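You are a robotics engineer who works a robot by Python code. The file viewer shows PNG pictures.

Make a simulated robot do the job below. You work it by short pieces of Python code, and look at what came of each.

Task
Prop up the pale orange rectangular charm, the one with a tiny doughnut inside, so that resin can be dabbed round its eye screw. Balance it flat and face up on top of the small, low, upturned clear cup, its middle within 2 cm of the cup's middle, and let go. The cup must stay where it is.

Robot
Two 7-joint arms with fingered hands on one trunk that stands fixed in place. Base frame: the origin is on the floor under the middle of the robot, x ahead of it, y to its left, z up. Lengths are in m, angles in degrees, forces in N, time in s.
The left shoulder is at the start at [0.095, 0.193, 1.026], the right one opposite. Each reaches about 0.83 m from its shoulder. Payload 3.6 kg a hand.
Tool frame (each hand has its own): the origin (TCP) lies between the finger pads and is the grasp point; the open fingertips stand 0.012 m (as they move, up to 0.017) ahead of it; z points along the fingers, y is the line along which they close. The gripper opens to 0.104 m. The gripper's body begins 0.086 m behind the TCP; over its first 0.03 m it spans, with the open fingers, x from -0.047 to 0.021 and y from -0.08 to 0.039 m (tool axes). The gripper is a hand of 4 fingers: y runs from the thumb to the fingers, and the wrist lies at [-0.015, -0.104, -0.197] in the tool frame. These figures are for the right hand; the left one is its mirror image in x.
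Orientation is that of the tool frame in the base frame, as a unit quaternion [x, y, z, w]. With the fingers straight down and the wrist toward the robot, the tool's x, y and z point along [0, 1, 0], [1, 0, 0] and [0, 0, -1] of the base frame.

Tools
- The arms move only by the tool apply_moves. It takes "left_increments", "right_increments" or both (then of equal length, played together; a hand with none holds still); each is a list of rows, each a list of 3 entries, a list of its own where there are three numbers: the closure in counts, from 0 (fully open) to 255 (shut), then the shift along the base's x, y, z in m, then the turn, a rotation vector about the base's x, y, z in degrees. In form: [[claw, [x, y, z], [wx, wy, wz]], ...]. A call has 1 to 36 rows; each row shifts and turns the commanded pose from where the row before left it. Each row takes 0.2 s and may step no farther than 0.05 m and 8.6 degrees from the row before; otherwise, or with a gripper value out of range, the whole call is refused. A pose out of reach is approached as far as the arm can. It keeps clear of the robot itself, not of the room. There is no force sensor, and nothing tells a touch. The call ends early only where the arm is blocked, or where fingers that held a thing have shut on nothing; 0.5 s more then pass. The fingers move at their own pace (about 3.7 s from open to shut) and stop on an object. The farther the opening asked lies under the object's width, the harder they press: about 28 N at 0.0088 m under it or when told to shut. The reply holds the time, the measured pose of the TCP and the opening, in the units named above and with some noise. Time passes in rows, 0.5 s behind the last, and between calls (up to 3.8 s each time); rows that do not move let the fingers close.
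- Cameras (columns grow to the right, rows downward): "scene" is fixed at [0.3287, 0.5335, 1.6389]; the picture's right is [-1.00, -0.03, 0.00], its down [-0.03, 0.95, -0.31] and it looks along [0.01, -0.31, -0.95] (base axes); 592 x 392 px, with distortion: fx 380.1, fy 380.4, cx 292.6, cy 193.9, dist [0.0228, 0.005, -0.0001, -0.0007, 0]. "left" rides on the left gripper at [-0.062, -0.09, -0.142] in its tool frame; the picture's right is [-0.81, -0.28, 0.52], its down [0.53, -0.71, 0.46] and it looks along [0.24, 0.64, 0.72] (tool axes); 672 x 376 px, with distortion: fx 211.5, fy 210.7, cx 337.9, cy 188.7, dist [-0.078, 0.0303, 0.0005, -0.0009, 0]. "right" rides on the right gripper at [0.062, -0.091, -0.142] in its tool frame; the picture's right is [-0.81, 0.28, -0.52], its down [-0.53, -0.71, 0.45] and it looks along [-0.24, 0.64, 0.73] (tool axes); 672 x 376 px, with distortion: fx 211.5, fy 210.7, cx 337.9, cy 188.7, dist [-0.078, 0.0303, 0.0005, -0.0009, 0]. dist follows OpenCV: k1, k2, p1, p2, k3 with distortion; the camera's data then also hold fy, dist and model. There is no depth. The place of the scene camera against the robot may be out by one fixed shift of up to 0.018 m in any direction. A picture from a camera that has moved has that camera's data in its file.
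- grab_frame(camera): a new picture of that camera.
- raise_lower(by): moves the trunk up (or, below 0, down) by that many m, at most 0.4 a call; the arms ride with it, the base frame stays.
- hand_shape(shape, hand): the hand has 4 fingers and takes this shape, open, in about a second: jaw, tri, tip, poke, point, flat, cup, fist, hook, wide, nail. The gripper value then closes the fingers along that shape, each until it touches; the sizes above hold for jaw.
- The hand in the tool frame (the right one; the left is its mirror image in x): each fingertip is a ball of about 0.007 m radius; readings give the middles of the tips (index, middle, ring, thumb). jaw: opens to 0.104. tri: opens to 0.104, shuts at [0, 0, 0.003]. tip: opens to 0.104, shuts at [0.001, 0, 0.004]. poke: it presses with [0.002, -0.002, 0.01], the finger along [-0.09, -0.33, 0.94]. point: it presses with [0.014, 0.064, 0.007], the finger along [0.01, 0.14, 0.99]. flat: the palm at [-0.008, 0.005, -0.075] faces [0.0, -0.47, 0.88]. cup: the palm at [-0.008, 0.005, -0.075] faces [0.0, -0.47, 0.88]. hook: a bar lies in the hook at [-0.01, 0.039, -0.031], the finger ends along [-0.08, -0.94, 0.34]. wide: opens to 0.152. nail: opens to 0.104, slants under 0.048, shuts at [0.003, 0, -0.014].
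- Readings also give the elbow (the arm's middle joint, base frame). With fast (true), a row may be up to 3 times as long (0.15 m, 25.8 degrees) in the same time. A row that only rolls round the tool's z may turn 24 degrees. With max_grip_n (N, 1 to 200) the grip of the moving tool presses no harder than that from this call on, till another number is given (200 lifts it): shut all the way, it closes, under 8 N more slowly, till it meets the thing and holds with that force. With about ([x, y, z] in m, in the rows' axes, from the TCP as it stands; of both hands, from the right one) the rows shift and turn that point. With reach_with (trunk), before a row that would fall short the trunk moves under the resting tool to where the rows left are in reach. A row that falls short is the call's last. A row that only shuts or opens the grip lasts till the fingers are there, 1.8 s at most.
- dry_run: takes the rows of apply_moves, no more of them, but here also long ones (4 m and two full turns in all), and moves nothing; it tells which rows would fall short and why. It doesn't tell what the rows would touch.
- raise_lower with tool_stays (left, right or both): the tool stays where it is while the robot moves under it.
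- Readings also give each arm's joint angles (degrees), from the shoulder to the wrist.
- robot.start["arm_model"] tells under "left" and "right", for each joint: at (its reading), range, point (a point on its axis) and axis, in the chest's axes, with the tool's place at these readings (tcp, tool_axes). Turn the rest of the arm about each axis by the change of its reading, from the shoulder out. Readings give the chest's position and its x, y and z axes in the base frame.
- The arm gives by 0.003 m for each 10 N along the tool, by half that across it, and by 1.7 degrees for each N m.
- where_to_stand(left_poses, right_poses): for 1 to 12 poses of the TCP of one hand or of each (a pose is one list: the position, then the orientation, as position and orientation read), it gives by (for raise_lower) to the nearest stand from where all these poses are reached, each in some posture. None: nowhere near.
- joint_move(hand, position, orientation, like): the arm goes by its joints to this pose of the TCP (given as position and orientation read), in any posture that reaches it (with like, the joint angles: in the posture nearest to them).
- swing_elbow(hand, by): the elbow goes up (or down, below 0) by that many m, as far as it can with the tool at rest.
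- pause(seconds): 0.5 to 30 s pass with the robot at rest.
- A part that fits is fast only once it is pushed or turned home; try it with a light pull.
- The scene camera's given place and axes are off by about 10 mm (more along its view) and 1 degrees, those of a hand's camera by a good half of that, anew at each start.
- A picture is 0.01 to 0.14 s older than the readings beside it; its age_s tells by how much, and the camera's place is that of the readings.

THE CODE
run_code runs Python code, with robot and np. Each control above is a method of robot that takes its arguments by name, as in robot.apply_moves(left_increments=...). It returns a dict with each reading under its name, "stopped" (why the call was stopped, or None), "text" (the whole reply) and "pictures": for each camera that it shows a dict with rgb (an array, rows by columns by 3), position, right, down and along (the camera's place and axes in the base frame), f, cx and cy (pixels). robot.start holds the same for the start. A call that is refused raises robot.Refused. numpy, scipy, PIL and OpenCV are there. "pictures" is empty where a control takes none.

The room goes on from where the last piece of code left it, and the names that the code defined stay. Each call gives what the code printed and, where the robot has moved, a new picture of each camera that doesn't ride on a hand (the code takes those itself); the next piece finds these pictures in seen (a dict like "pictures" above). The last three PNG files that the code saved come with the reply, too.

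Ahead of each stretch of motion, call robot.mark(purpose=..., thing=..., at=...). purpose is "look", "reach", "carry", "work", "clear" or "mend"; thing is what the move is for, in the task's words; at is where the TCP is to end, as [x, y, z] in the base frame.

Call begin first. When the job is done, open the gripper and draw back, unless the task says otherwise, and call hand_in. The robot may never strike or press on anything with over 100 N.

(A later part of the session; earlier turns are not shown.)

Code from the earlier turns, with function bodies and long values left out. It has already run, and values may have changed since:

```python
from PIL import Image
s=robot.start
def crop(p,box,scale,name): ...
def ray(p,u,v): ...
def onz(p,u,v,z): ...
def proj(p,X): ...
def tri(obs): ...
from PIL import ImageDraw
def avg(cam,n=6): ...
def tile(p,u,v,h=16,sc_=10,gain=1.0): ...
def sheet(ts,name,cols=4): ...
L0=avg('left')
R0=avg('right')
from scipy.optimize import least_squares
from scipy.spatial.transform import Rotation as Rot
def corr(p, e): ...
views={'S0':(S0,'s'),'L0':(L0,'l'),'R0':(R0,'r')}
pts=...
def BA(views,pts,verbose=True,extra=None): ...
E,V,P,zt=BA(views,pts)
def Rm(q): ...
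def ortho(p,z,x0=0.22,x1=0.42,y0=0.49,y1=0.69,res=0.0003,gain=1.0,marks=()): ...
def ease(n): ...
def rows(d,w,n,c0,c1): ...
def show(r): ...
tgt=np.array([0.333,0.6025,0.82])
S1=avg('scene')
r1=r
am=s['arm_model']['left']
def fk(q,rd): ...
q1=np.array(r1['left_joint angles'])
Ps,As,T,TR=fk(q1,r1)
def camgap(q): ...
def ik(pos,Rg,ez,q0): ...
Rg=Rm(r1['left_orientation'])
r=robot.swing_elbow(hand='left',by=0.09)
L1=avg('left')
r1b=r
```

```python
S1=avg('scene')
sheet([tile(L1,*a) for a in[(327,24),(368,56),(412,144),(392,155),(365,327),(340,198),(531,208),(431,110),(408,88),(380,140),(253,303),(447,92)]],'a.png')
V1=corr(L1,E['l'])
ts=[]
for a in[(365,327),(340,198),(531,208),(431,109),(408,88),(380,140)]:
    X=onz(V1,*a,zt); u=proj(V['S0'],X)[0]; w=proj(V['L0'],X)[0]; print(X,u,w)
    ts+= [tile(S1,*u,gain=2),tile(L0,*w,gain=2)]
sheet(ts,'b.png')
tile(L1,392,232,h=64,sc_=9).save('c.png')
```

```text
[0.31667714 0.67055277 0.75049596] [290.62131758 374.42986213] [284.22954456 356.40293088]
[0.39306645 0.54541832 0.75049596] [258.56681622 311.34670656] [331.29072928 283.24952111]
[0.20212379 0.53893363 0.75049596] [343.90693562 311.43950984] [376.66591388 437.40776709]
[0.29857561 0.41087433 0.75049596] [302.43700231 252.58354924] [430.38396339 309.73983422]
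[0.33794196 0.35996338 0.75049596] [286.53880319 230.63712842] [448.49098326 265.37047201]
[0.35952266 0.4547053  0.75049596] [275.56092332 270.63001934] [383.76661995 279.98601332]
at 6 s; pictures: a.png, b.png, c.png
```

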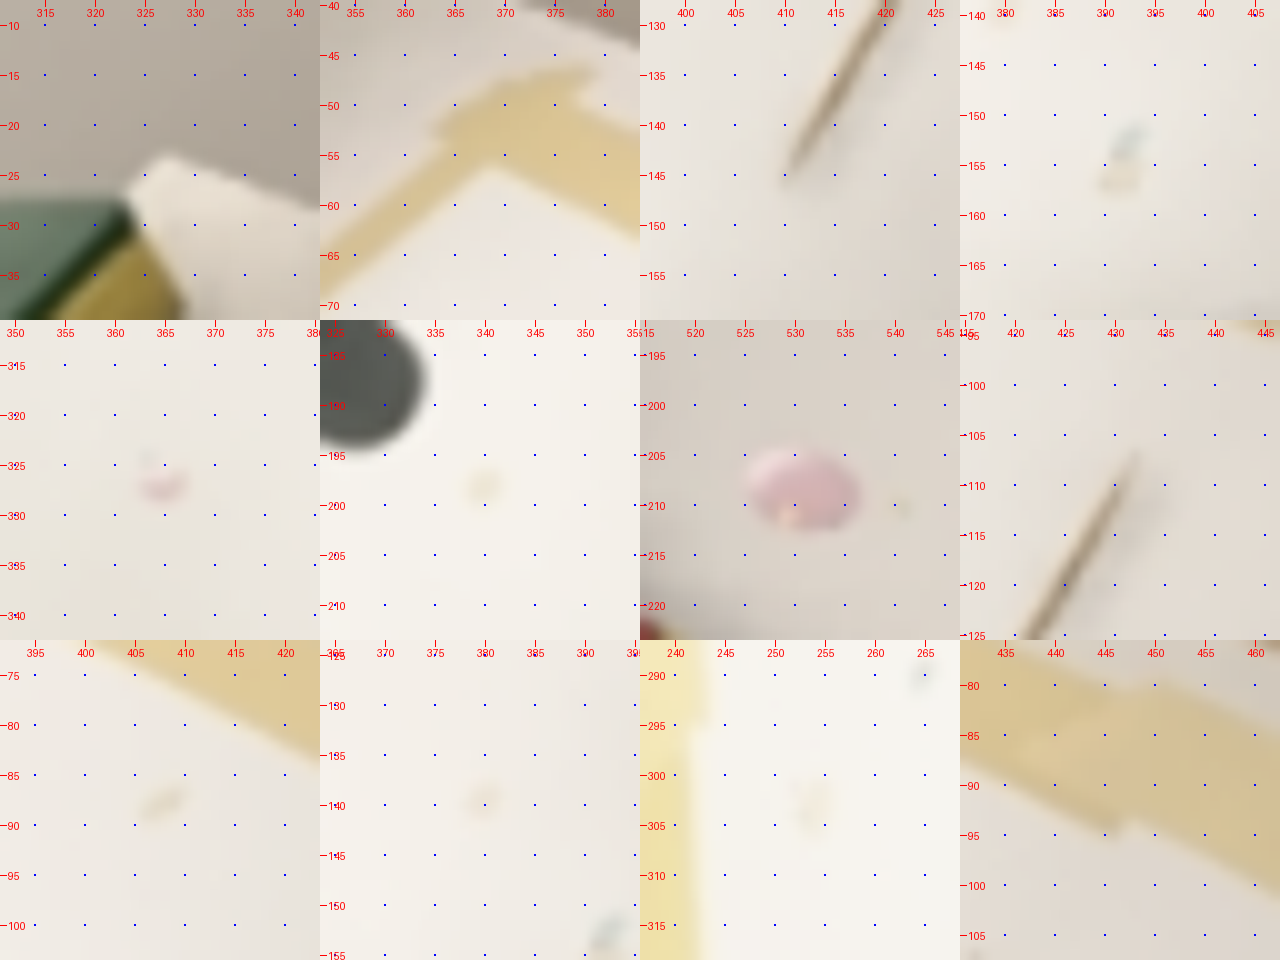

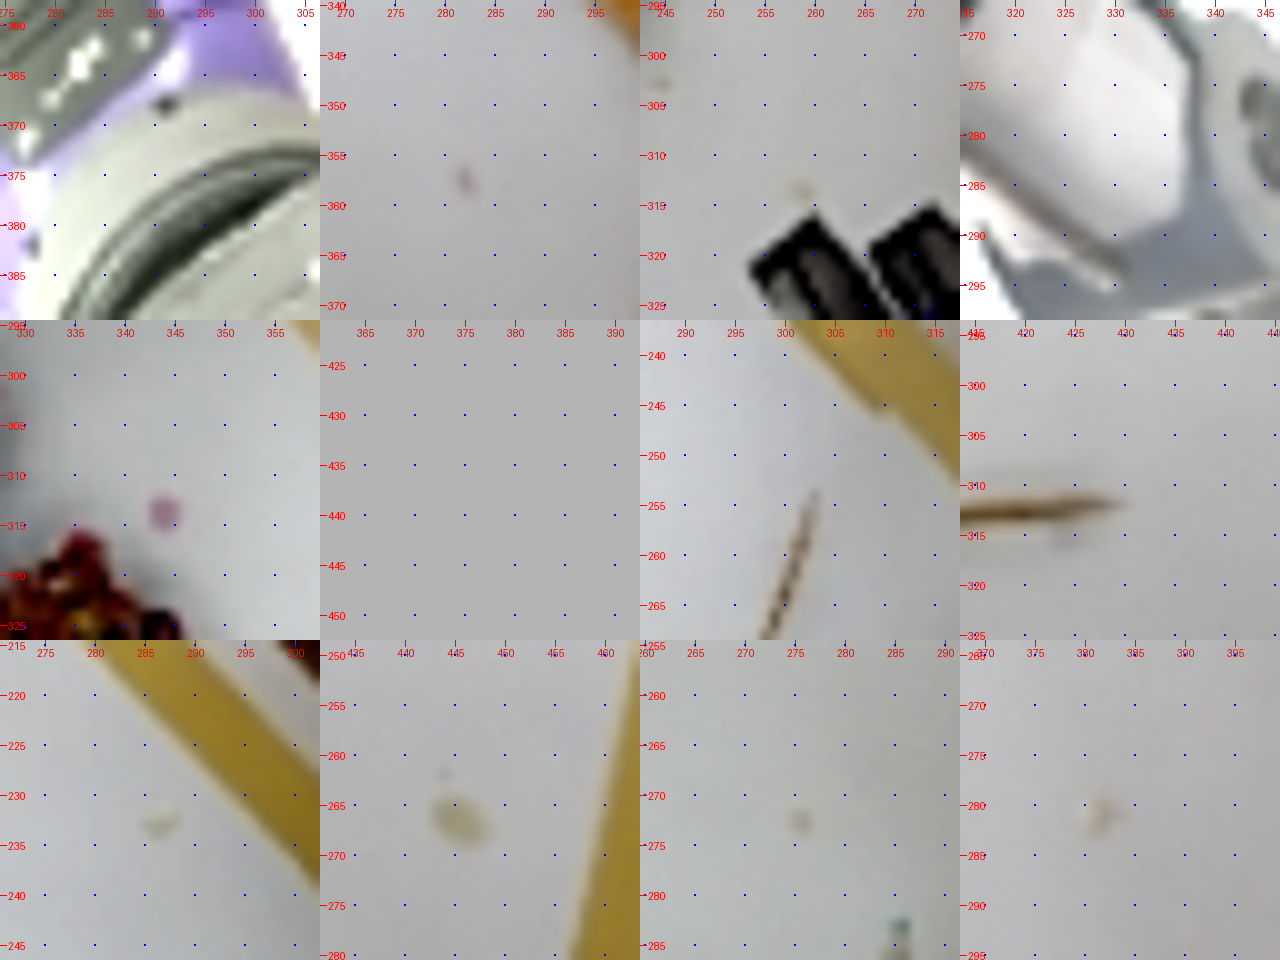

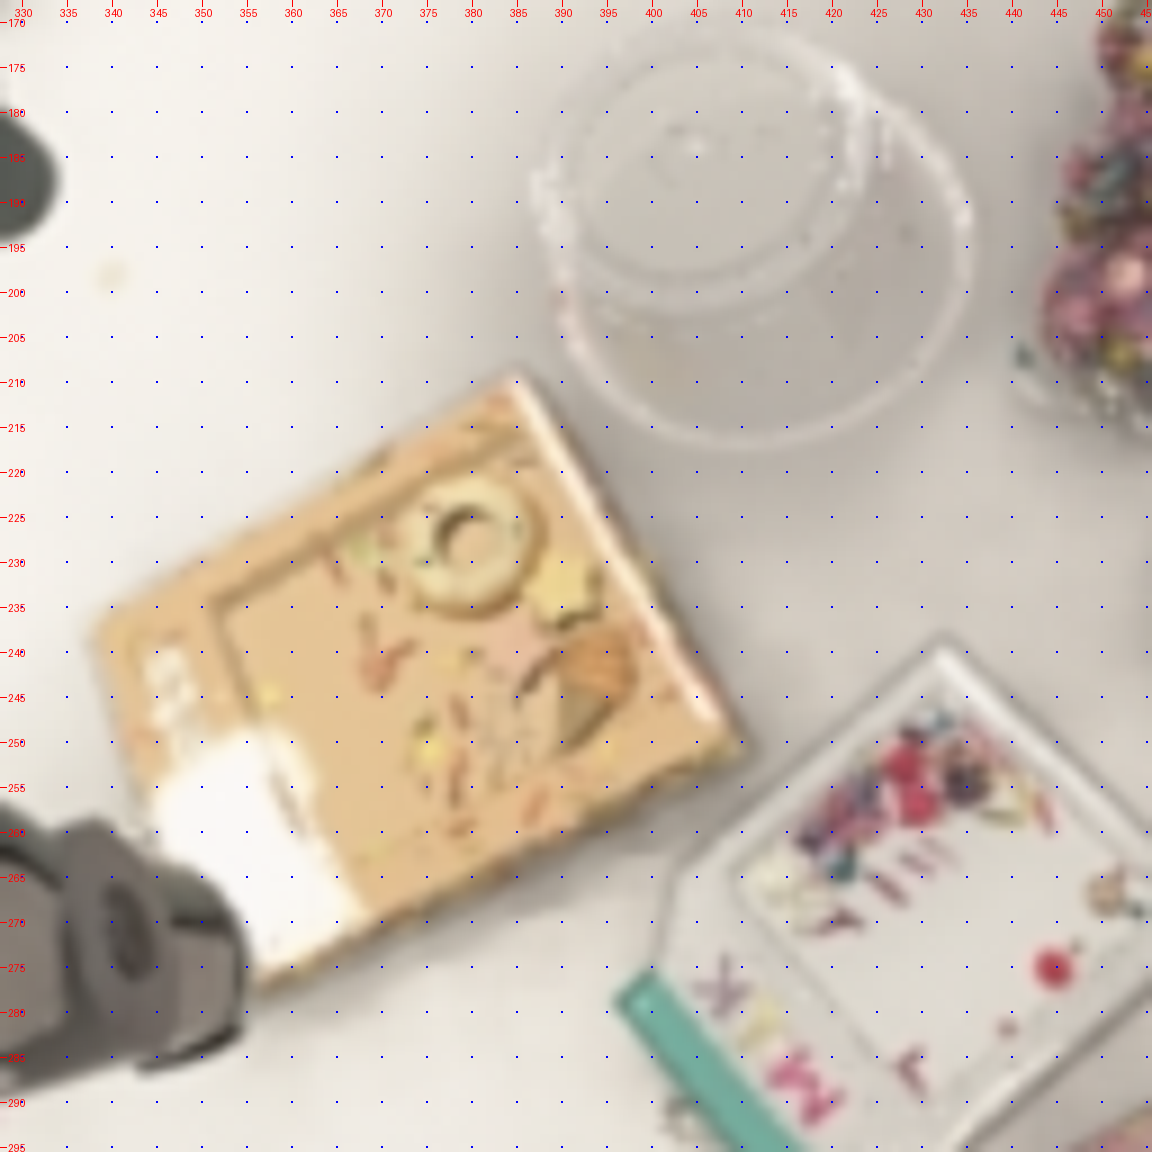

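```python
views['L1']=(L1,'l')
pts['corner'][0]['L1']=(326.6,22.6)
pts['tape1'][0]['L1']=(368.5,55.7)
pts['pick'][0]['L1']=(409.9,146.2)
pts['sp1'][0]['L1']=(392.4,152.7)
pts['sp2'][0]['L1']=(391.4,156.3)
pts['sp3'][0]['L1']=(364.7,326.6)
pts['sp5']=({'S0':(258.8,313.6),'L1':(339.9,198.0)},'t')
pts['sp6']=({'S0':(344,313.8),'L1':(530.7,208.4)},'t')
pts['pick2']=({'S0':(303.2,253.5),'L0':(430.2,311.9),'L1':(432.3,106.8)},'t')
pts['sp7']=({'S0':(286.5,233),'L0':(445.5,266.7),'L1':(407.8,87.8)},'t')
pts['sp8']=({'S0':(275.6,272.6),'L0':(381.5,281.1),'L1':(379.8,139.5)},'t')
pts['cup']=({'L0':(280+564/9-.5,295+443/9-.5),'L1':(405.5,185.5),'S0':(230+424/6-.5,280+186/6-.5)},'f')
pts['c1']=({'S0':(289.7,320.6),'L0':(280+478/9-.5,295+324/9-.5),'L1':(385,208.5)},'f')
pts['c2']=({'S0':(267,338.8),'L0':(280+238/9-.5,295+120/9-.5),'L1':(337,237)},'f')
pts['c4']=({'S0':(304.4,338.4),'L0':(280+348/9-.5,295+618/9-.5),'L1':(410,250)},'f')
pts['don']=({'S0':(289.4,330.3),'L0':(280+366/9-.5,295+362/9-.5),'L1':(379.7,227.5)},'f')
E,V,P,zt=BA(views,pts)
def tips(rd): return np.array(rd['left_position'])+np.array(rd['left_fingertips'])@Rm(rd['left_orientation']).T
def overlay(p,box,sc_,balls=(),lines=()):
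    im=Image.fromarray(p['rgb']).crop(box); im=im.resize((im.width*sc_,im.height*sc_),Image.BICUBIC); d=ImageDraw.Draw(im)
    def px(X): return [tuple(a) for a in (proj(p,X)+.5-np.array(box[:2]))*sc_]
    for X,r_ in balls:
        n=X-p['position']; n/=np.linalg.norm(n); a=np.cross(n,[0,1,0]);a/=np.linalg.norm(a);b=np.cross(n,a)
        t=np.linspace(0,2*np.pi,40)[:,None]; d.line(px(X+r_*(np.cos(t)*a+np.sin(t)*b)),fill='red')
    for l in lines: d.line(px(np.array(l)),fill='blue')
    return im
def circ(c,r_):
    t=np.linspace(0,2*np.pi,60); return np.stack([c[0]+r_*np.cos(t),c[1]+r_*np.sin(t),c[2]+0*t],1)
overlay(V['L1'],(290,160,450,310),7,[(t,0.007) for t in tips(r1b)],[circ(P['cup'],0.018),circ([*P['cup'][:2],zt],0.024)]).save('a.png')
overlay(V['L0'],(270,160,390,376),5,[(t,0.007) for t in tips(s)],[circ(P['cup'],0.018),circ([*P['cup'][:2],zt],0.024)]).save('b.png')
```

```text
cost 10.918860482560667 table 0.7529461590131595 0.0036324865482603
s [ 0.0053  0.0137 -0.0043] [-0.57  0.38 -0.64]
l [ 0.0033 -0.0007  0.0024] [-0.03  0.19  0.04]
r [ 0.0002  0.0007 -0.0064] [-0.16 -0.17 -0.21]
corner [ 0.6646 -0.0403  0.753 ] [0.0032 0.0032 0.0037] [[0.0, -0.0], [-0.0, 0.1], [0.1, -0.1], [0.1, -0.0]]
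tape1 [0.4373 0.2388 0.7529] [0.0019 0.002  0.0036] [[-0.1, -0.1], [0.2, 0.0], [-0.1, 0.1], [-0.4, 0.1]]
tape2 [0.7011 0.4989 0.753 ] [0.0014 0.0015 0.0037] [[0.1, 0.2], [0.1, -0.1], [0.0, 0.0]]
pick [0.3125 0.4717 0.7532] [0.0016 0.0015 0.0036] [[-0.1, 0.5], [0.5, -0.1], [-0.0, 0.1]]
sp1 [0.333  0.4794 0.7528] [0.0015 0.0014 0.0037] [[-0.1, 0.0], [-0.3, -0.1], [0.3, -0.2]]
sp2 [0.3329 0.4852 0.7529] [0.0015 0.0014 0.0037] [[0.2, -0.1], [-0.2, -0.3], [0.2, 0.0]]
sp3 [0.3136 0.6708 0.753 ] [0.0017 0.0014 0.0037] [[0.2, -0.1], [0.2, -0.2], [-0.0, 0.2]]
sp4 [0.3651 0.6568 0.7528] [0.0015 0.0014 0.0037] [[0.0, -0.2], [-0.3, 0.0]]
sp5 [0.3891 0.5472 0.7529] [0.0013 0.0011 0.0037] [[0.0, 0.1], [-0.0, -0.1]]
sp6 [0.2004 0.5409 0.7529] [0.0023 0.0019 0.0037] [[-0.0, 0.1], [0.0, -0.1]]
pick2 [0.2944 0.4105 0.753 ] [0.0018 0.0018 0.0036] [[0.1, -0.0], [-0.1, -0.2], [0.2, 0.0]]
sp7 [0.3354 0.363  0.7529] [0.0017 0.0018 0.0036] [[0.0, -0.3], [-0.1, 0.2], [-0.1, 0.0]]
sp8 [0.3566 0.4566 0.7529] [0.0014 0.0014 0.0037] [[-0.0, -0.0], [0.0, 0.1], [-0.1, -0.0]]
cup [0.298  0.5373 0.7767] [0.0016 0.0014 0.0037] [[-0.1, -0.2], [0.1, 0.0], [0.2, -0.1]]
c1 [0.3205 0.5578 0.7607] [0.0015 0.0013 0.0038] [[-0.1, -0.7], [-0.4, -0.1], [0.2, 0.2]]
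c2 [0.3682 0.5982 0.7613] [0.0013 0.0011 0.0038] [[-0.3, 0.2], [0.0, 0.1], [0.1, -0.1]]
c4 [0.287  0.5948 0.7596] [0.0017 0.0014 0.0039] [[0.1, 0.3], [0.4, 0.3], [-0.3, -0.1]]
don [0.3206 0.5794 0.7624] [0.0015 0.0013 0.0038] [[-0.2, 0.2], [0.4, 0.4], [-0.3, -0.1]]
at 6 s; pictures: a.png, b.png
```

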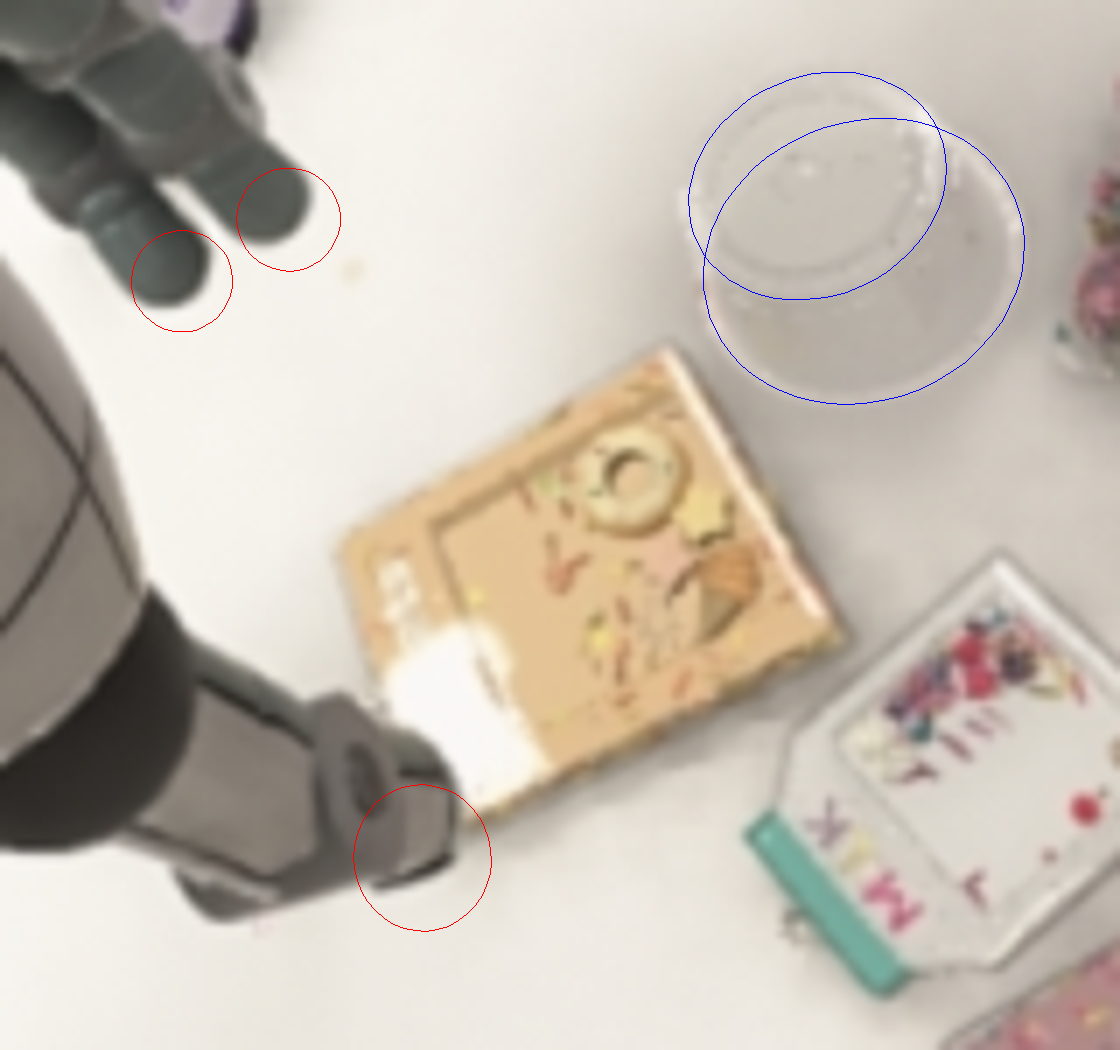

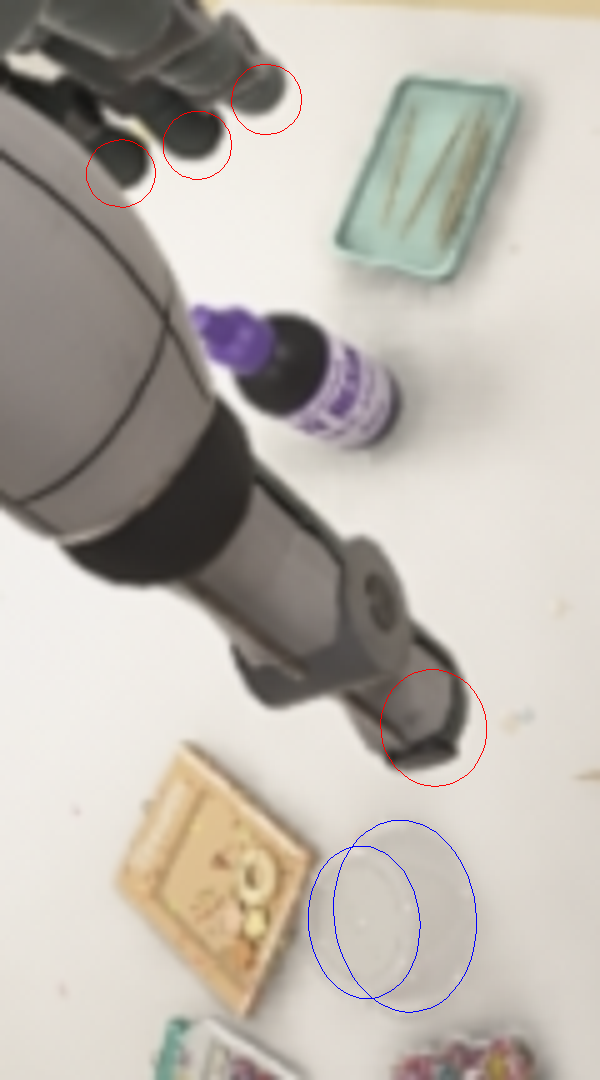

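```python
TR_=np.array(s['right_position'])+np.array(s['right_fingertips'])@Rm(s['right_orientation']).T
fo=[('L1',tips(r1b)[0],(327.4,187.8)),('L1',tips(r1b)[1],(313.1,196.9)),('L0',tips(s)[0],(321.1,176.9)),('L0',tips(s)[1],(307.9,185.5)),('L0',tips(s)[2],(293.7,191.7))]
def ex(V,E,P,z): return np.concatenate([(proj(V[k],X)[0]-uv)/1.5 for k,X,uv in fo])
Ea,Va,Pa,zta=E,V,P,zt
E,V,P,zt=BA(views,pts,extra=ex)
sheet([overlay(p,(290,160,400,320),5,[(t,0.007) for t in TR_]) for p in(R0,Va['R0'],V['R0'])],'a.png',3)
sheet([overlay(V['L1'],(280,160,390,325),6,[(t,0.007) for t in tips(r1b)]),overlay(V['L0'],(280,160,390,325),6,[(t,0.007) for t in tips(s)])],'b.png',2)
overlay(V['S0'],(130,0,235,65),10,[(t,0.007) for t in TR_]).save('c.png')
```

```text
cost 13.736364033384577 table 0.7495415395374514 0.0010262692003551786
s [ 0.0054  0.0152 -0.0028] [-0.57  0.47 -0.43]
l [0.0047 0.0022 0.0039] [0.12 0.26 0.22]
r [-0.0006  0.0023 -0.0052] [-0.4  -0.18 -0.1 ]
corner [ 0.6625 -0.0416  0.7496] [0.0028 0.0027 0.0011] [[0.0, -0.0], [-0.0, -0.0], [0.0, -0.0], [0.2, 0.1]]
tape1 [0.4358 0.2389 0.7495] [0.0017 0.0014 0.0011] [[-0.1, -0.0], [0.2, -0.0], [-0.0, 0.1], [-0.3, 0.1]]
tape2 [0.701  0.4984 0.7496] [0.0014 0.0014 0.0011] [[0.1, 0.2], [0.1, -0.1], [0.0, -0.0]]
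pick [0.3118 0.4726 0.7497] [0.0014 0.001  0.0011] [[-0.1, 0.5], [0.5, -0.1], [-0.0, 0.1]]
sp1 [0.3323 0.4802 0.7494] [0.0013 0.0009 0.0011] [[-0.1, 0.0], [-0.4, -0.1], [0.3, -0.2]]
sp2 [0.3323 0.4861 0.7495] [0.0013 0.0009 0.0011] [[0.2, -0.1], [-0.3, -0.3], [0.3, 0.0]]
sp3 [0.3137 0.6721 0.7496] [0.0012 0.0012 0.0011] [[0.2, -0.1], [0.1, -0.2], [0.0, 0.2]]
sp4 [0.3652 0.6578 0.7494] [0.0012 0.0013 0.0011] [[0.0, -0.3], [-0.3, 0.0]]
sp5 [0.3889 0.548  0.7495] [0.0011 0.0008 0.0011] [[0.0, 0.1], [-0.0, -0.1]]
sp6 [0.1998 0.5424 0.7495] [0.0018 0.0013 0.0011] [[-0.0, 0.2], [0.0, -0.1]]
pick2 [0.2934 0.4114 0.7496] [0.0016 0.0011 0.0011] [[0.1, -0.0], [-0.2, -0.2], [0.2, -0.0]]
sp7 [0.3343 0.3637 0.7495] [0.0016 0.0011 0.0011] [[0.0, -0.3], [-0.1, 0.1], [-0.1, 0.0]]
sp8 [0.3559 0.4573 0.7495] [0.0013 0.0009 0.0011] [[0.0, -0.0], [-0.0, 0.0], [-0.0, -0.0]]
cup [0.2976 0.5384 0.7732] [0.0013 0.0009 0.0013] [[-0.1, -0.2], [0.1, 0.0], [0.2, -0.1]]
c1 [0.3202 0.5588 0.7572] [0.0012 0.0009 0.0014] [[-0.1, -0.7], [-0.4, -0.1], [0.2, 0.2]]
c2 [0.3681 0.5991 0.7579] [0.0011 0.0008 0.0015] [[-0.3, 0.2], [-0.0, 0.1], [0.1, -0.1]]
c4 [0.2868 0.5961 0.7561] [0.0013 0.001  0.0015] [[0.0, 0.3], [0.4, 0.3], [-0.3, -0.1]]
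don [0.3204 0.5804 0.7589] [0.0012 0.0009 0.0014] [[-0.2, 0.2], [0.3, 0.4], [-0.2, -0.1]]
at 6 s; pictures: a.png, b.png, c.png
```

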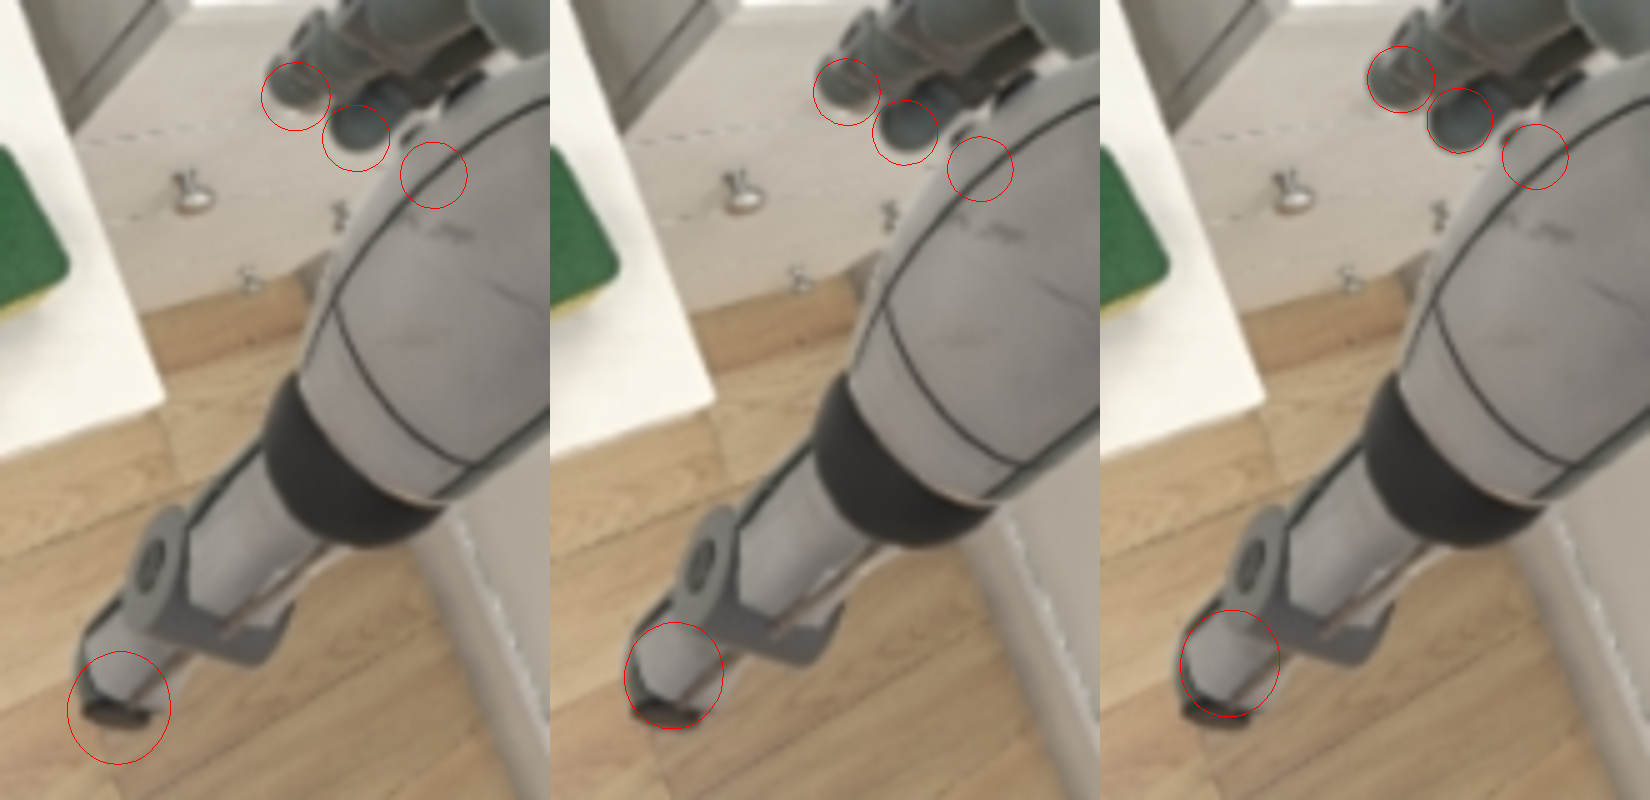

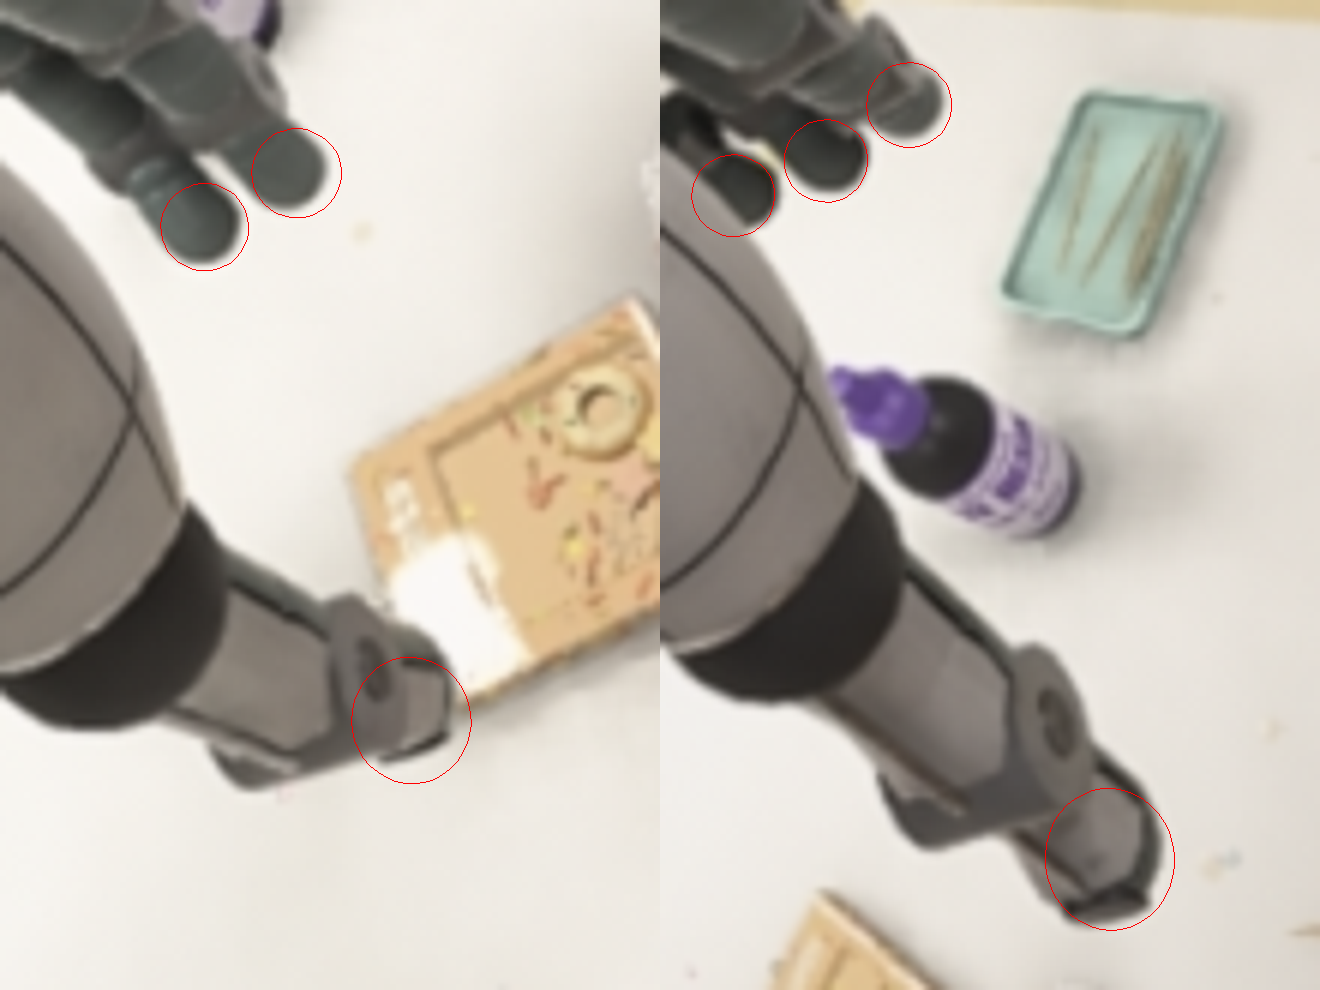

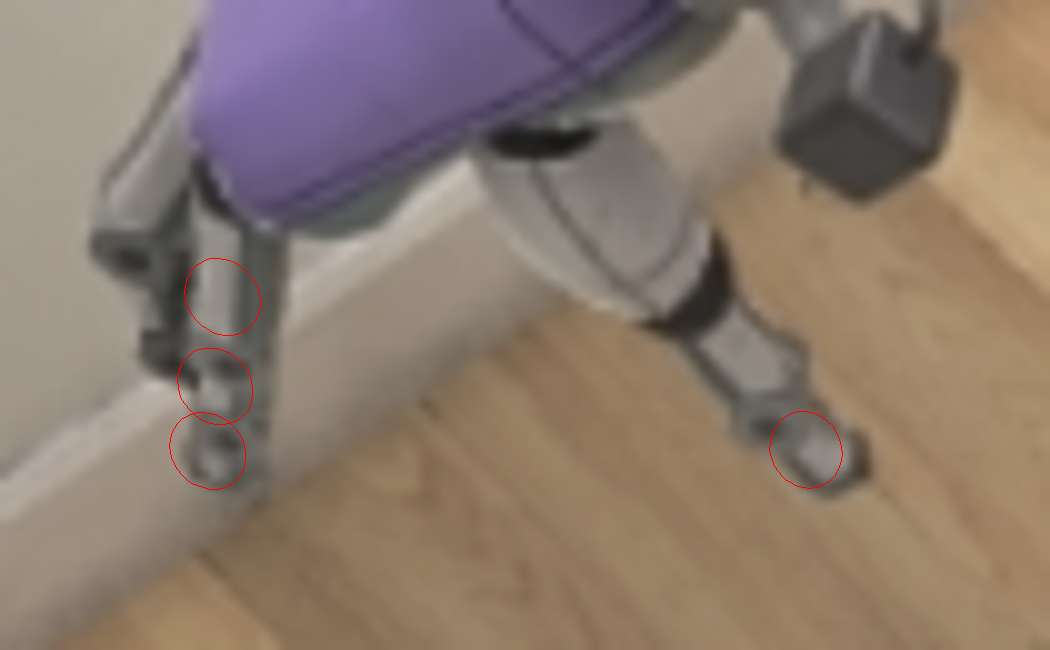

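```python
cc=(P['c2']+P['c4'])/2; ux=np.array([np.cos(np.radians(40)),np.sin(np.radians(40)),0]); uy=np.array([ux[1],-ux[0],0])
g=cc+0.003*ux; print(cc,g)
mk=[(*(g+a*ux+b*uy)[:2],0.007) for a,b in[(-.009,.039),(.009,.039),(0,-.039),(0,-.032)]]+[(*cc[:2],0.001)]
sheet([ortho(V['S0'],0.758,marks=mk),ortho(V['L1'],0.758,marks=mk)],'a.png',2)
```

```text
[0.32744357 0.59758064 0.75699282] [0.3297417  0.599509   0.75699282]
at 6 s; pictures: a.png
```

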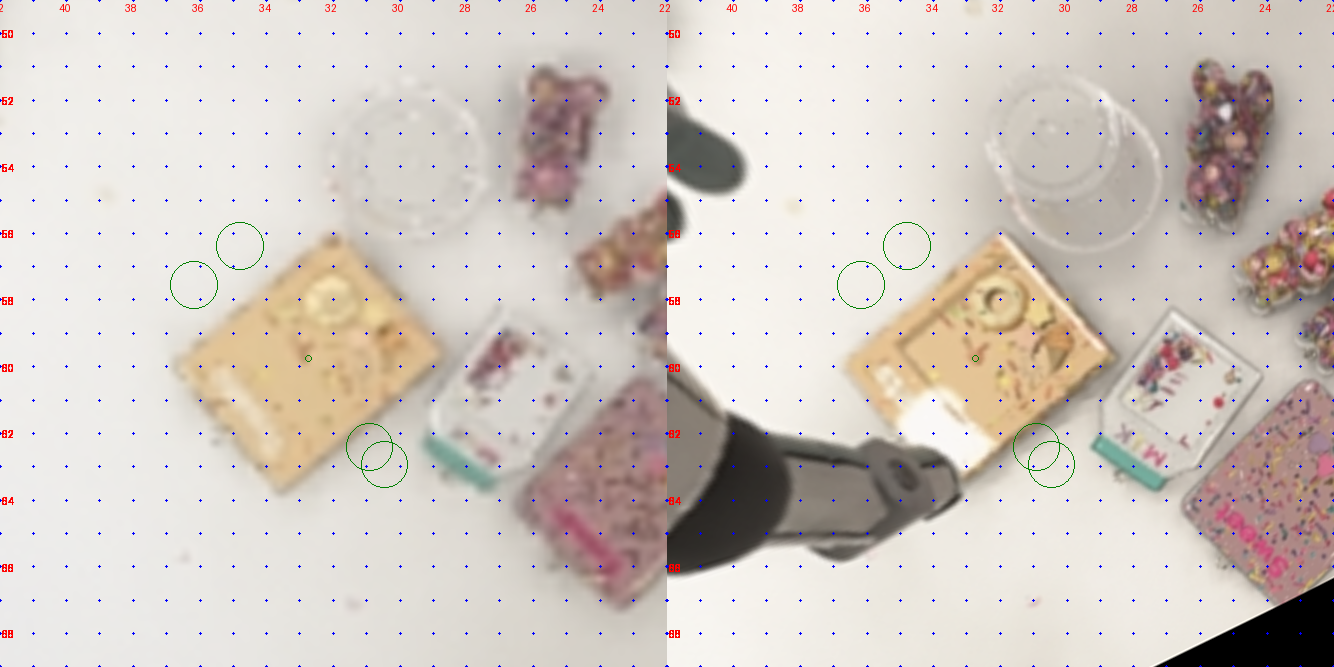

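```python
tgt=np.array([g[0],g[1],0.7610])
robot.mark(purpose='reach',thing='pale orange rectangular charm',at=tgt.tolist())
rw=rows(tgt-np.array(r1b['left_position']),[0,0,0],7,102,102)
r=robot.apply_moves(left_increments=rw);show(r)
r2=r;L2=avg('left');V2=corr(L2,E['l'])
print(tips(r))
cs=[np.r_[cc[:2],0.758]+a*0.0313*ux+b*0.025*uy for a,b in[(1,1),(1,-1),(-1,-1),(-1,1),(1,1)]]
overlay(V2,(260,110,480,330),5,[(t,0.007) for t in tips(r)],[cs,circ(P['cup'],0.018),circ([*P['cup'][:2],zt],0.024)]).save('a.png')
crop(L2,(280,160,420,310),7,'b.png')
```

```text
{'stopped': None, 'time': 7.3, 'left_position': [0.3305, 0.5994, 0.7616], 'left_orientation': [0.939, 0.344, -0.001, 0.002], 'left_width': 0.0627, 'left_shape': 'tri', 'left_fingertips': [[-0.0092, 0.0381, 0.0042], [0.0089, 0.0378, 0.0036], [0.0249, -0.0068, -0.0559], [0.0, -0.0387, 0.0034]], 'left_joint angles': [-47.1, 78.1, 72.0, 67.2, 131.3, -77.8, -92.7], 'left_elbow': [0.0581, 0.5049, 1.0131], "left joints allow a turn about the tool's z of": [90.0, -230.0], 'chest position': [0.0797, 0.0, 1.0397]}
[[0.3480876  0.5643552  0.75754686]
 [0.36171057 0.57627924 0.75808704]
 [0.34514247 0.62092418 0.81739756]
 [0.30549825 0.62892594 0.75808131]]
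at 7 s; pictures: scene, a.png, b.png
```

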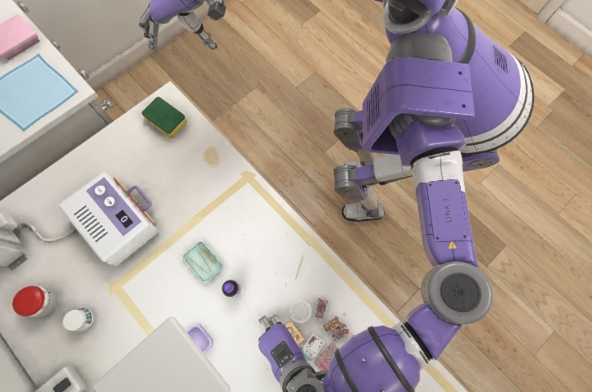

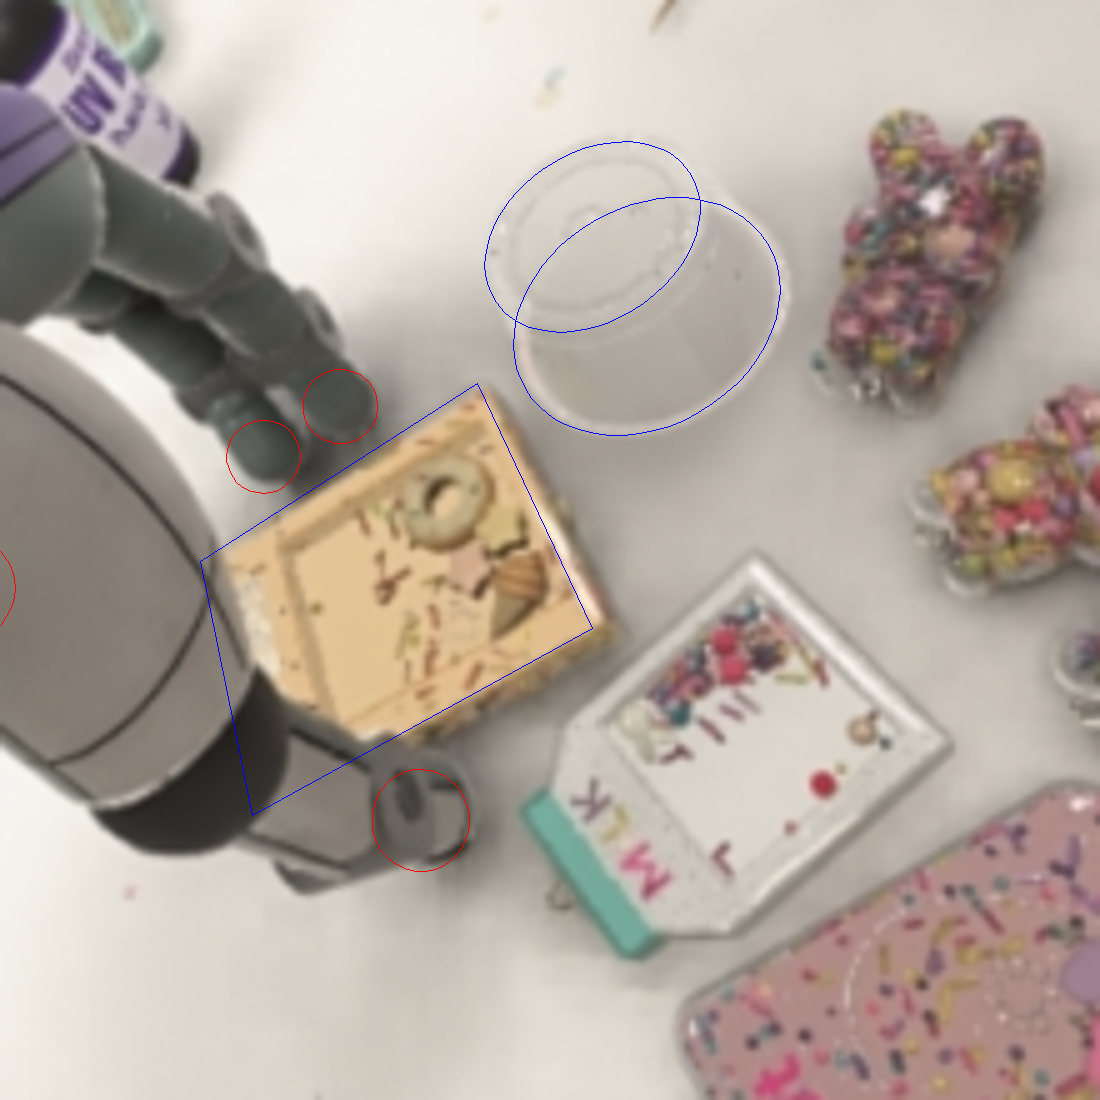

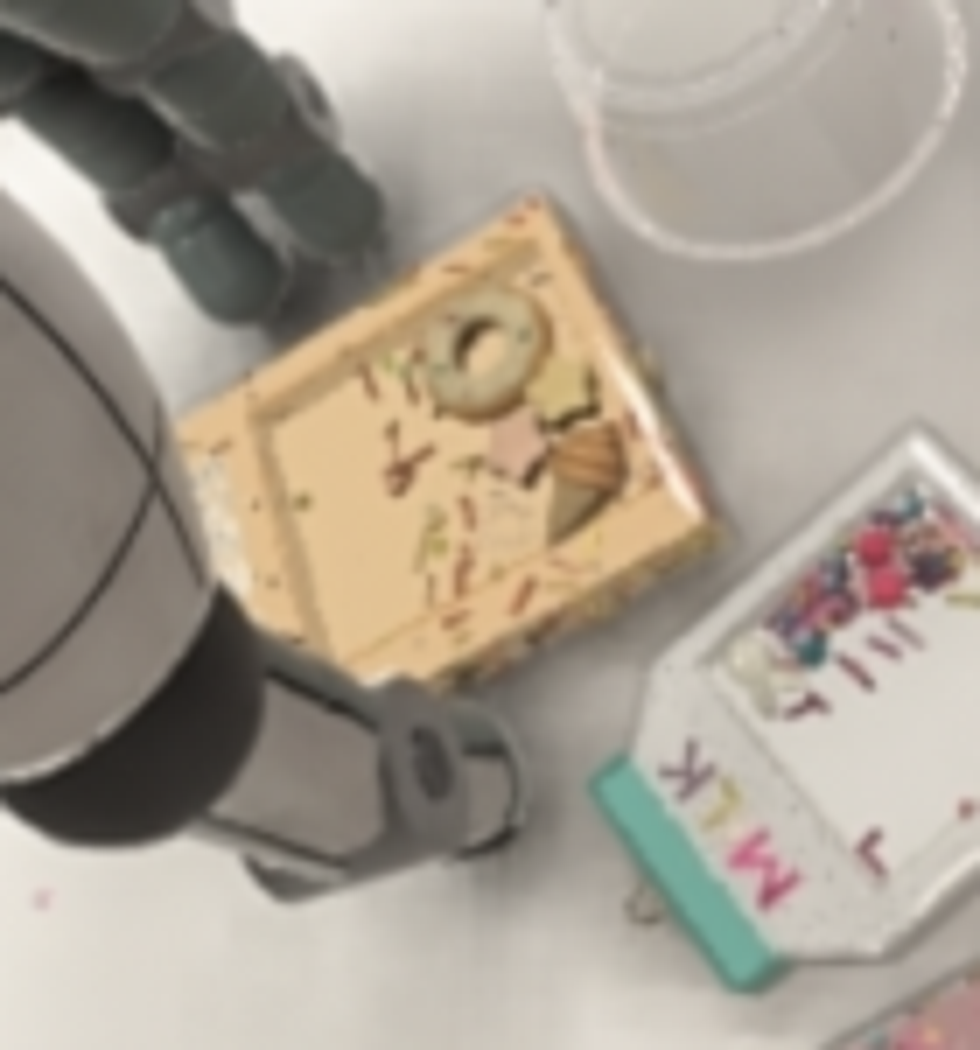

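```python
robot.mark(purpose='reach',thing='pale orange rectangular charm',at=[0.3298,0.5995,0.7603])
r=robot.apply_moves(left_increments=[[102,[-0.0007,0.0001,-0.0013],[0,0,0]],[255,[0,0,0],[0,0,0]]],max_grip_n=5);show(r)
r3=r;L3=avg('left');V3=corr(L3,E['l'])
print(tips(r))
crop(L3,(280,160,420,310),7,'b.png')
```

```text
{'stopped': None, 'time': 9.0, 'left_position': [0.3279, 0.5983, 0.7614], 'left_orientation': [0.939, 0.344, -0.001, 0.001], 'left_width': 0.0473, 'left_shape': 'tri', 'left_fingertips': [[-0.0091, 0.0277, 0.0042], [0.0093, 0.0291, 0.0041], [0.0248, -0.0069, -0.0587], [0.0003, -0.0348, 0.0023]], 'left_joint angles': [-47.1, 77.9, 71.9, 67.4, 131.2, -77.8, -92.7], 'left_elbow': [0.0592, 0.5024, 1.0145], "left joints allow a turn about the tool's z of": [90.0, -230.0], 'chest position': [0.0796, -0.0001, 1.0397]}
[[0.33884269 0.57126618 0.75725633]
 [0.35379266 0.58208401 0.75731078]
 [0.34244331 0.61973826 0.82002792]
 [0.30564561 0.62505213 0.75905783]]
at 9 s; pictures: scene, b.png
```

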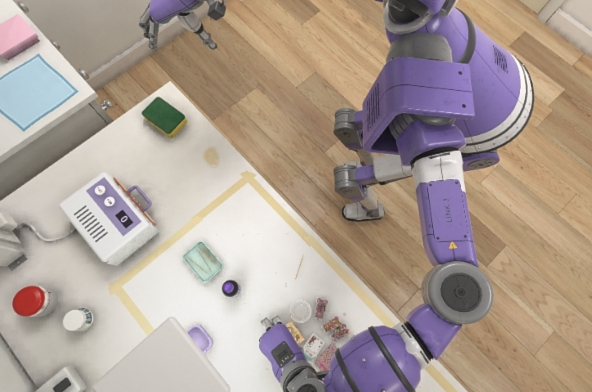

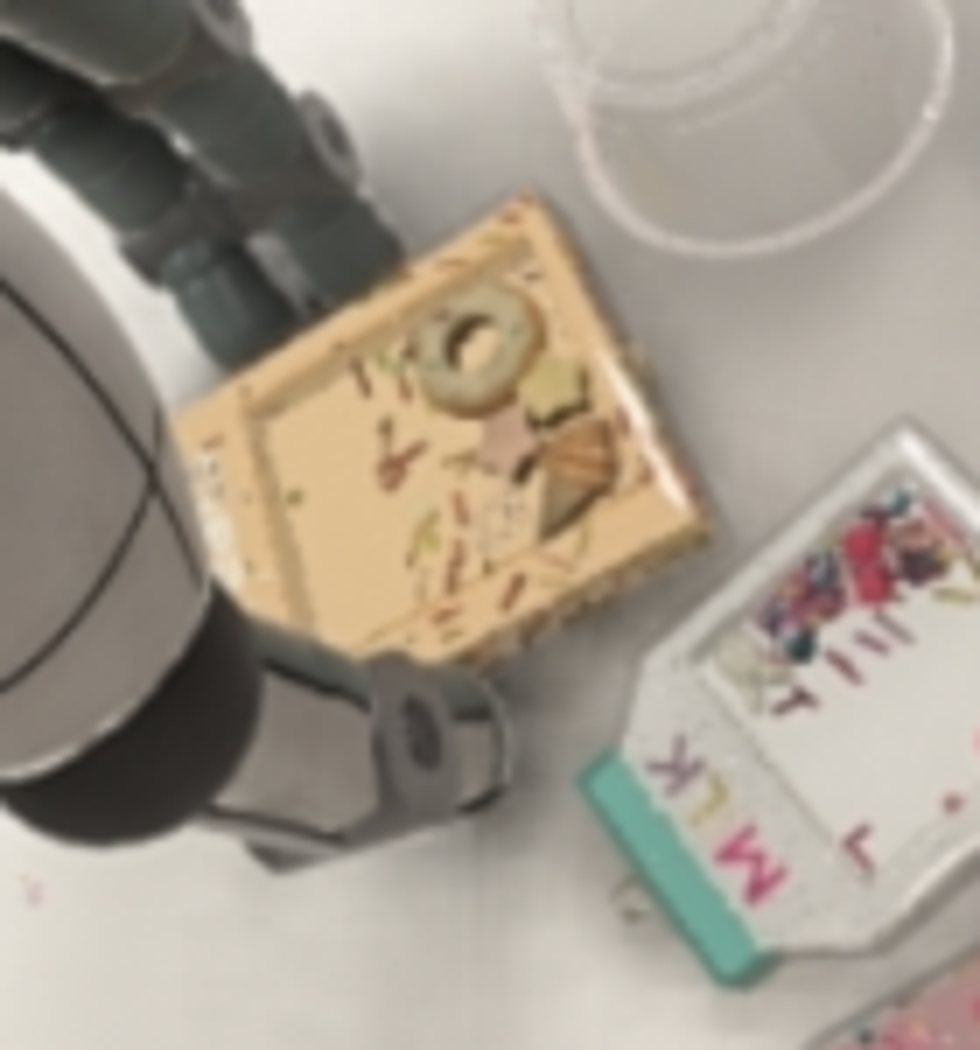

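```python
robot.mark(purpose='carry',thing='pale orange rectangular charm',at=[0.3295,0.5995,0.80])
r=robot.apply_moves(left_increments=[[255,[0,0,d],[0,0,0]] for d in(0.003,0.006,0.008,0.008,0.008,0.005,0.002)]);show(r)
r4=r;L4=avg('left');V4=corr(L4,E['l']);S4=avg('scene')
print(tips(r))
crop(L4,(260,110,480,330),5,'b.png')
```

```text
{'stopped': None, 'time': 10.7, 'left_position': [0.3299, 0.5997, 0.8014], 'left_orientation': [0.939, 0.344, -0.001, 0.002], 'left_width': 0.0455, 'left_shape': 'tri', 'left_fingertips': [[-0.0076, 0.0282, 0.0048], [0.01, 0.0277, 0.0045], [0.0255, -0.0056, -0.063], [0.0003, -0.0348, 0.0023]], 'left_joint angles': [-44.7, 76.8, 78.6, 68.4, 126.3, -84.0, -87.5], 'left_elbow': [0.052, 0.5054, 1.0157], "left joints allow a turn about the tool's z of": [90.0, -190.0], 'chest position': [0.0796, 0.0, 1.0397]}
[[0.34231329 0.57324312 0.79671129]
 [0.35542524 0.58499551 0.79695249]
 [0.34577923 0.62072732 0.86429922]
 [0.30764719 0.62644762 0.79899229]]
at 11 s; pictures: scene, b.png
```

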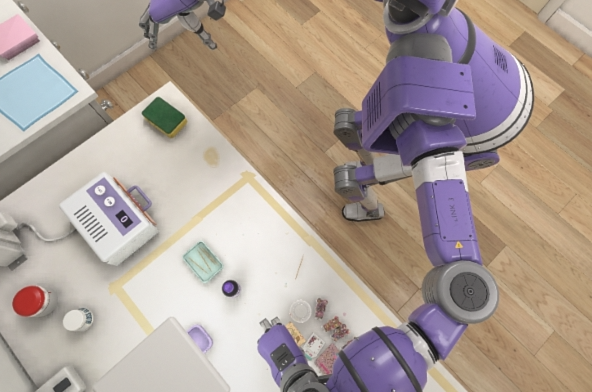

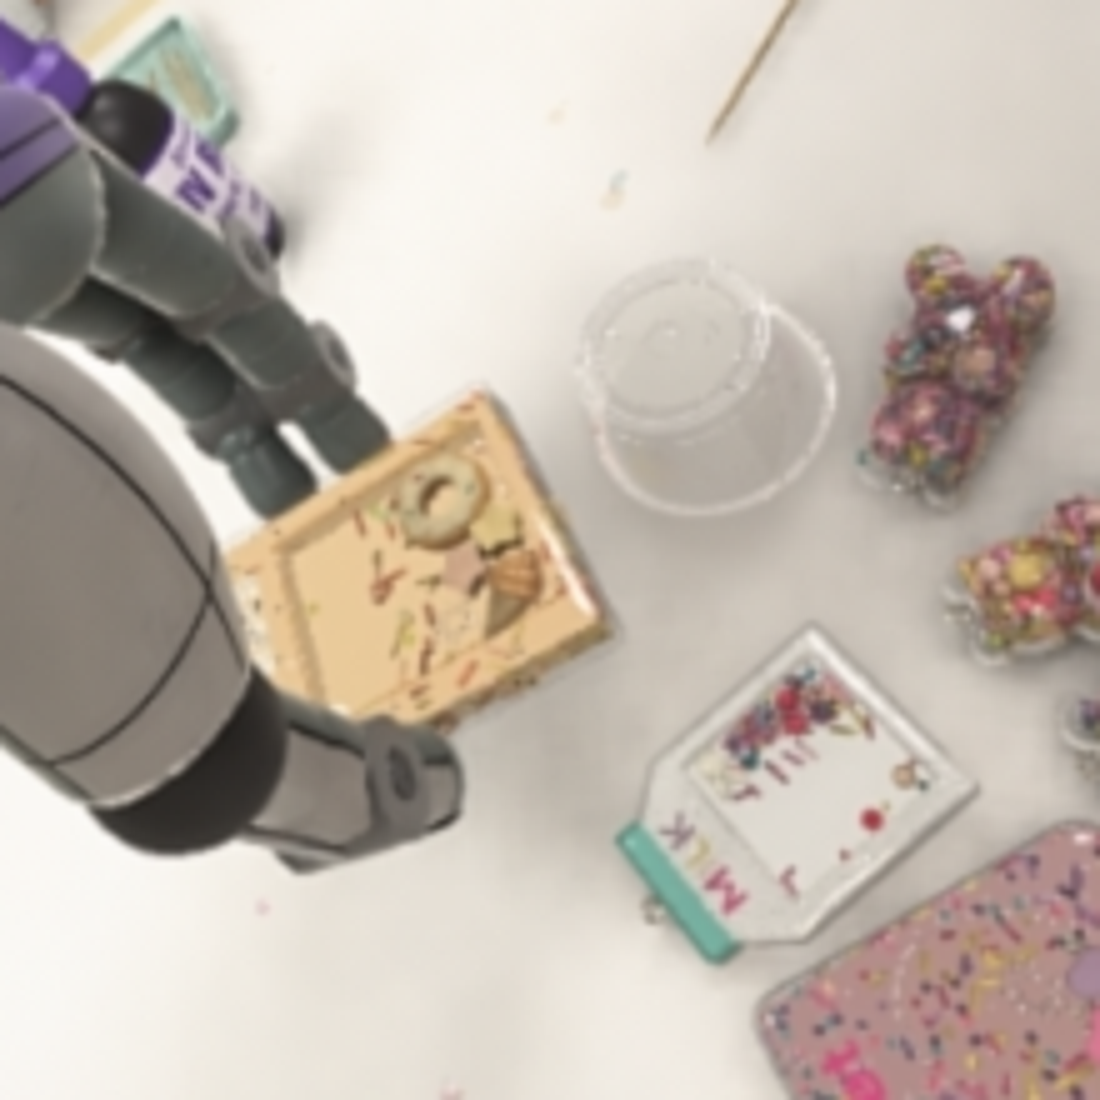

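```python
V4=corr(L4,E['l'])
print('dimple',tri([(V2,377.9,153.9),(V4,393.5,176.9),(V['L1'],404.7,183.6),(V['L0'],280+564/9-.5,295+443/9-.5)]))
for Vx,uv in((V2,(370.1,125.3)),(V4,(383.1,145.7))): print('speck',onz(Vx,*uv,zt),P['sp1'])
def cupo(p,z): return ortho(p,z,0.265,0.33,0.506,0.571,0.0002,gain=3,marks=[(*P['cup'][:2],0.018)])
sheet([cupo(p,z) for z in(0.7735,0.776,0.7505) for p in(corr(S4,E['s']),V['L0'],V['L1'],V2,V4)],'a.png',5)
sheet([ortho(V2,0.759,0.27,0.39,0.54,0.66,0.0002,marks=[(*cc[:2],0.001)]),ortho(V4,0.799,0.27,0.39,0.54,0.66,0.0002,marks=[(*cc[:2],0.001)])],'b.png',2)
```

```text
dimple (array([0.29721734, 0.53720275, 0.77484947]), [np.float64(0.0007298177809915809), np.float64(0.00034329852934153503), np.float64(0.000984437469200525), np.float64(0.0001398502040571541)])
speck [0.3307253  0.48113858 0.74954154] [0.33231085 0.48023762 0.74942646]
speck [0.33147703 0.47992563 0.74954154] [0.33231085 0.48023762 0.74942646]
at 11 s; pictures: a.png, b.png
```

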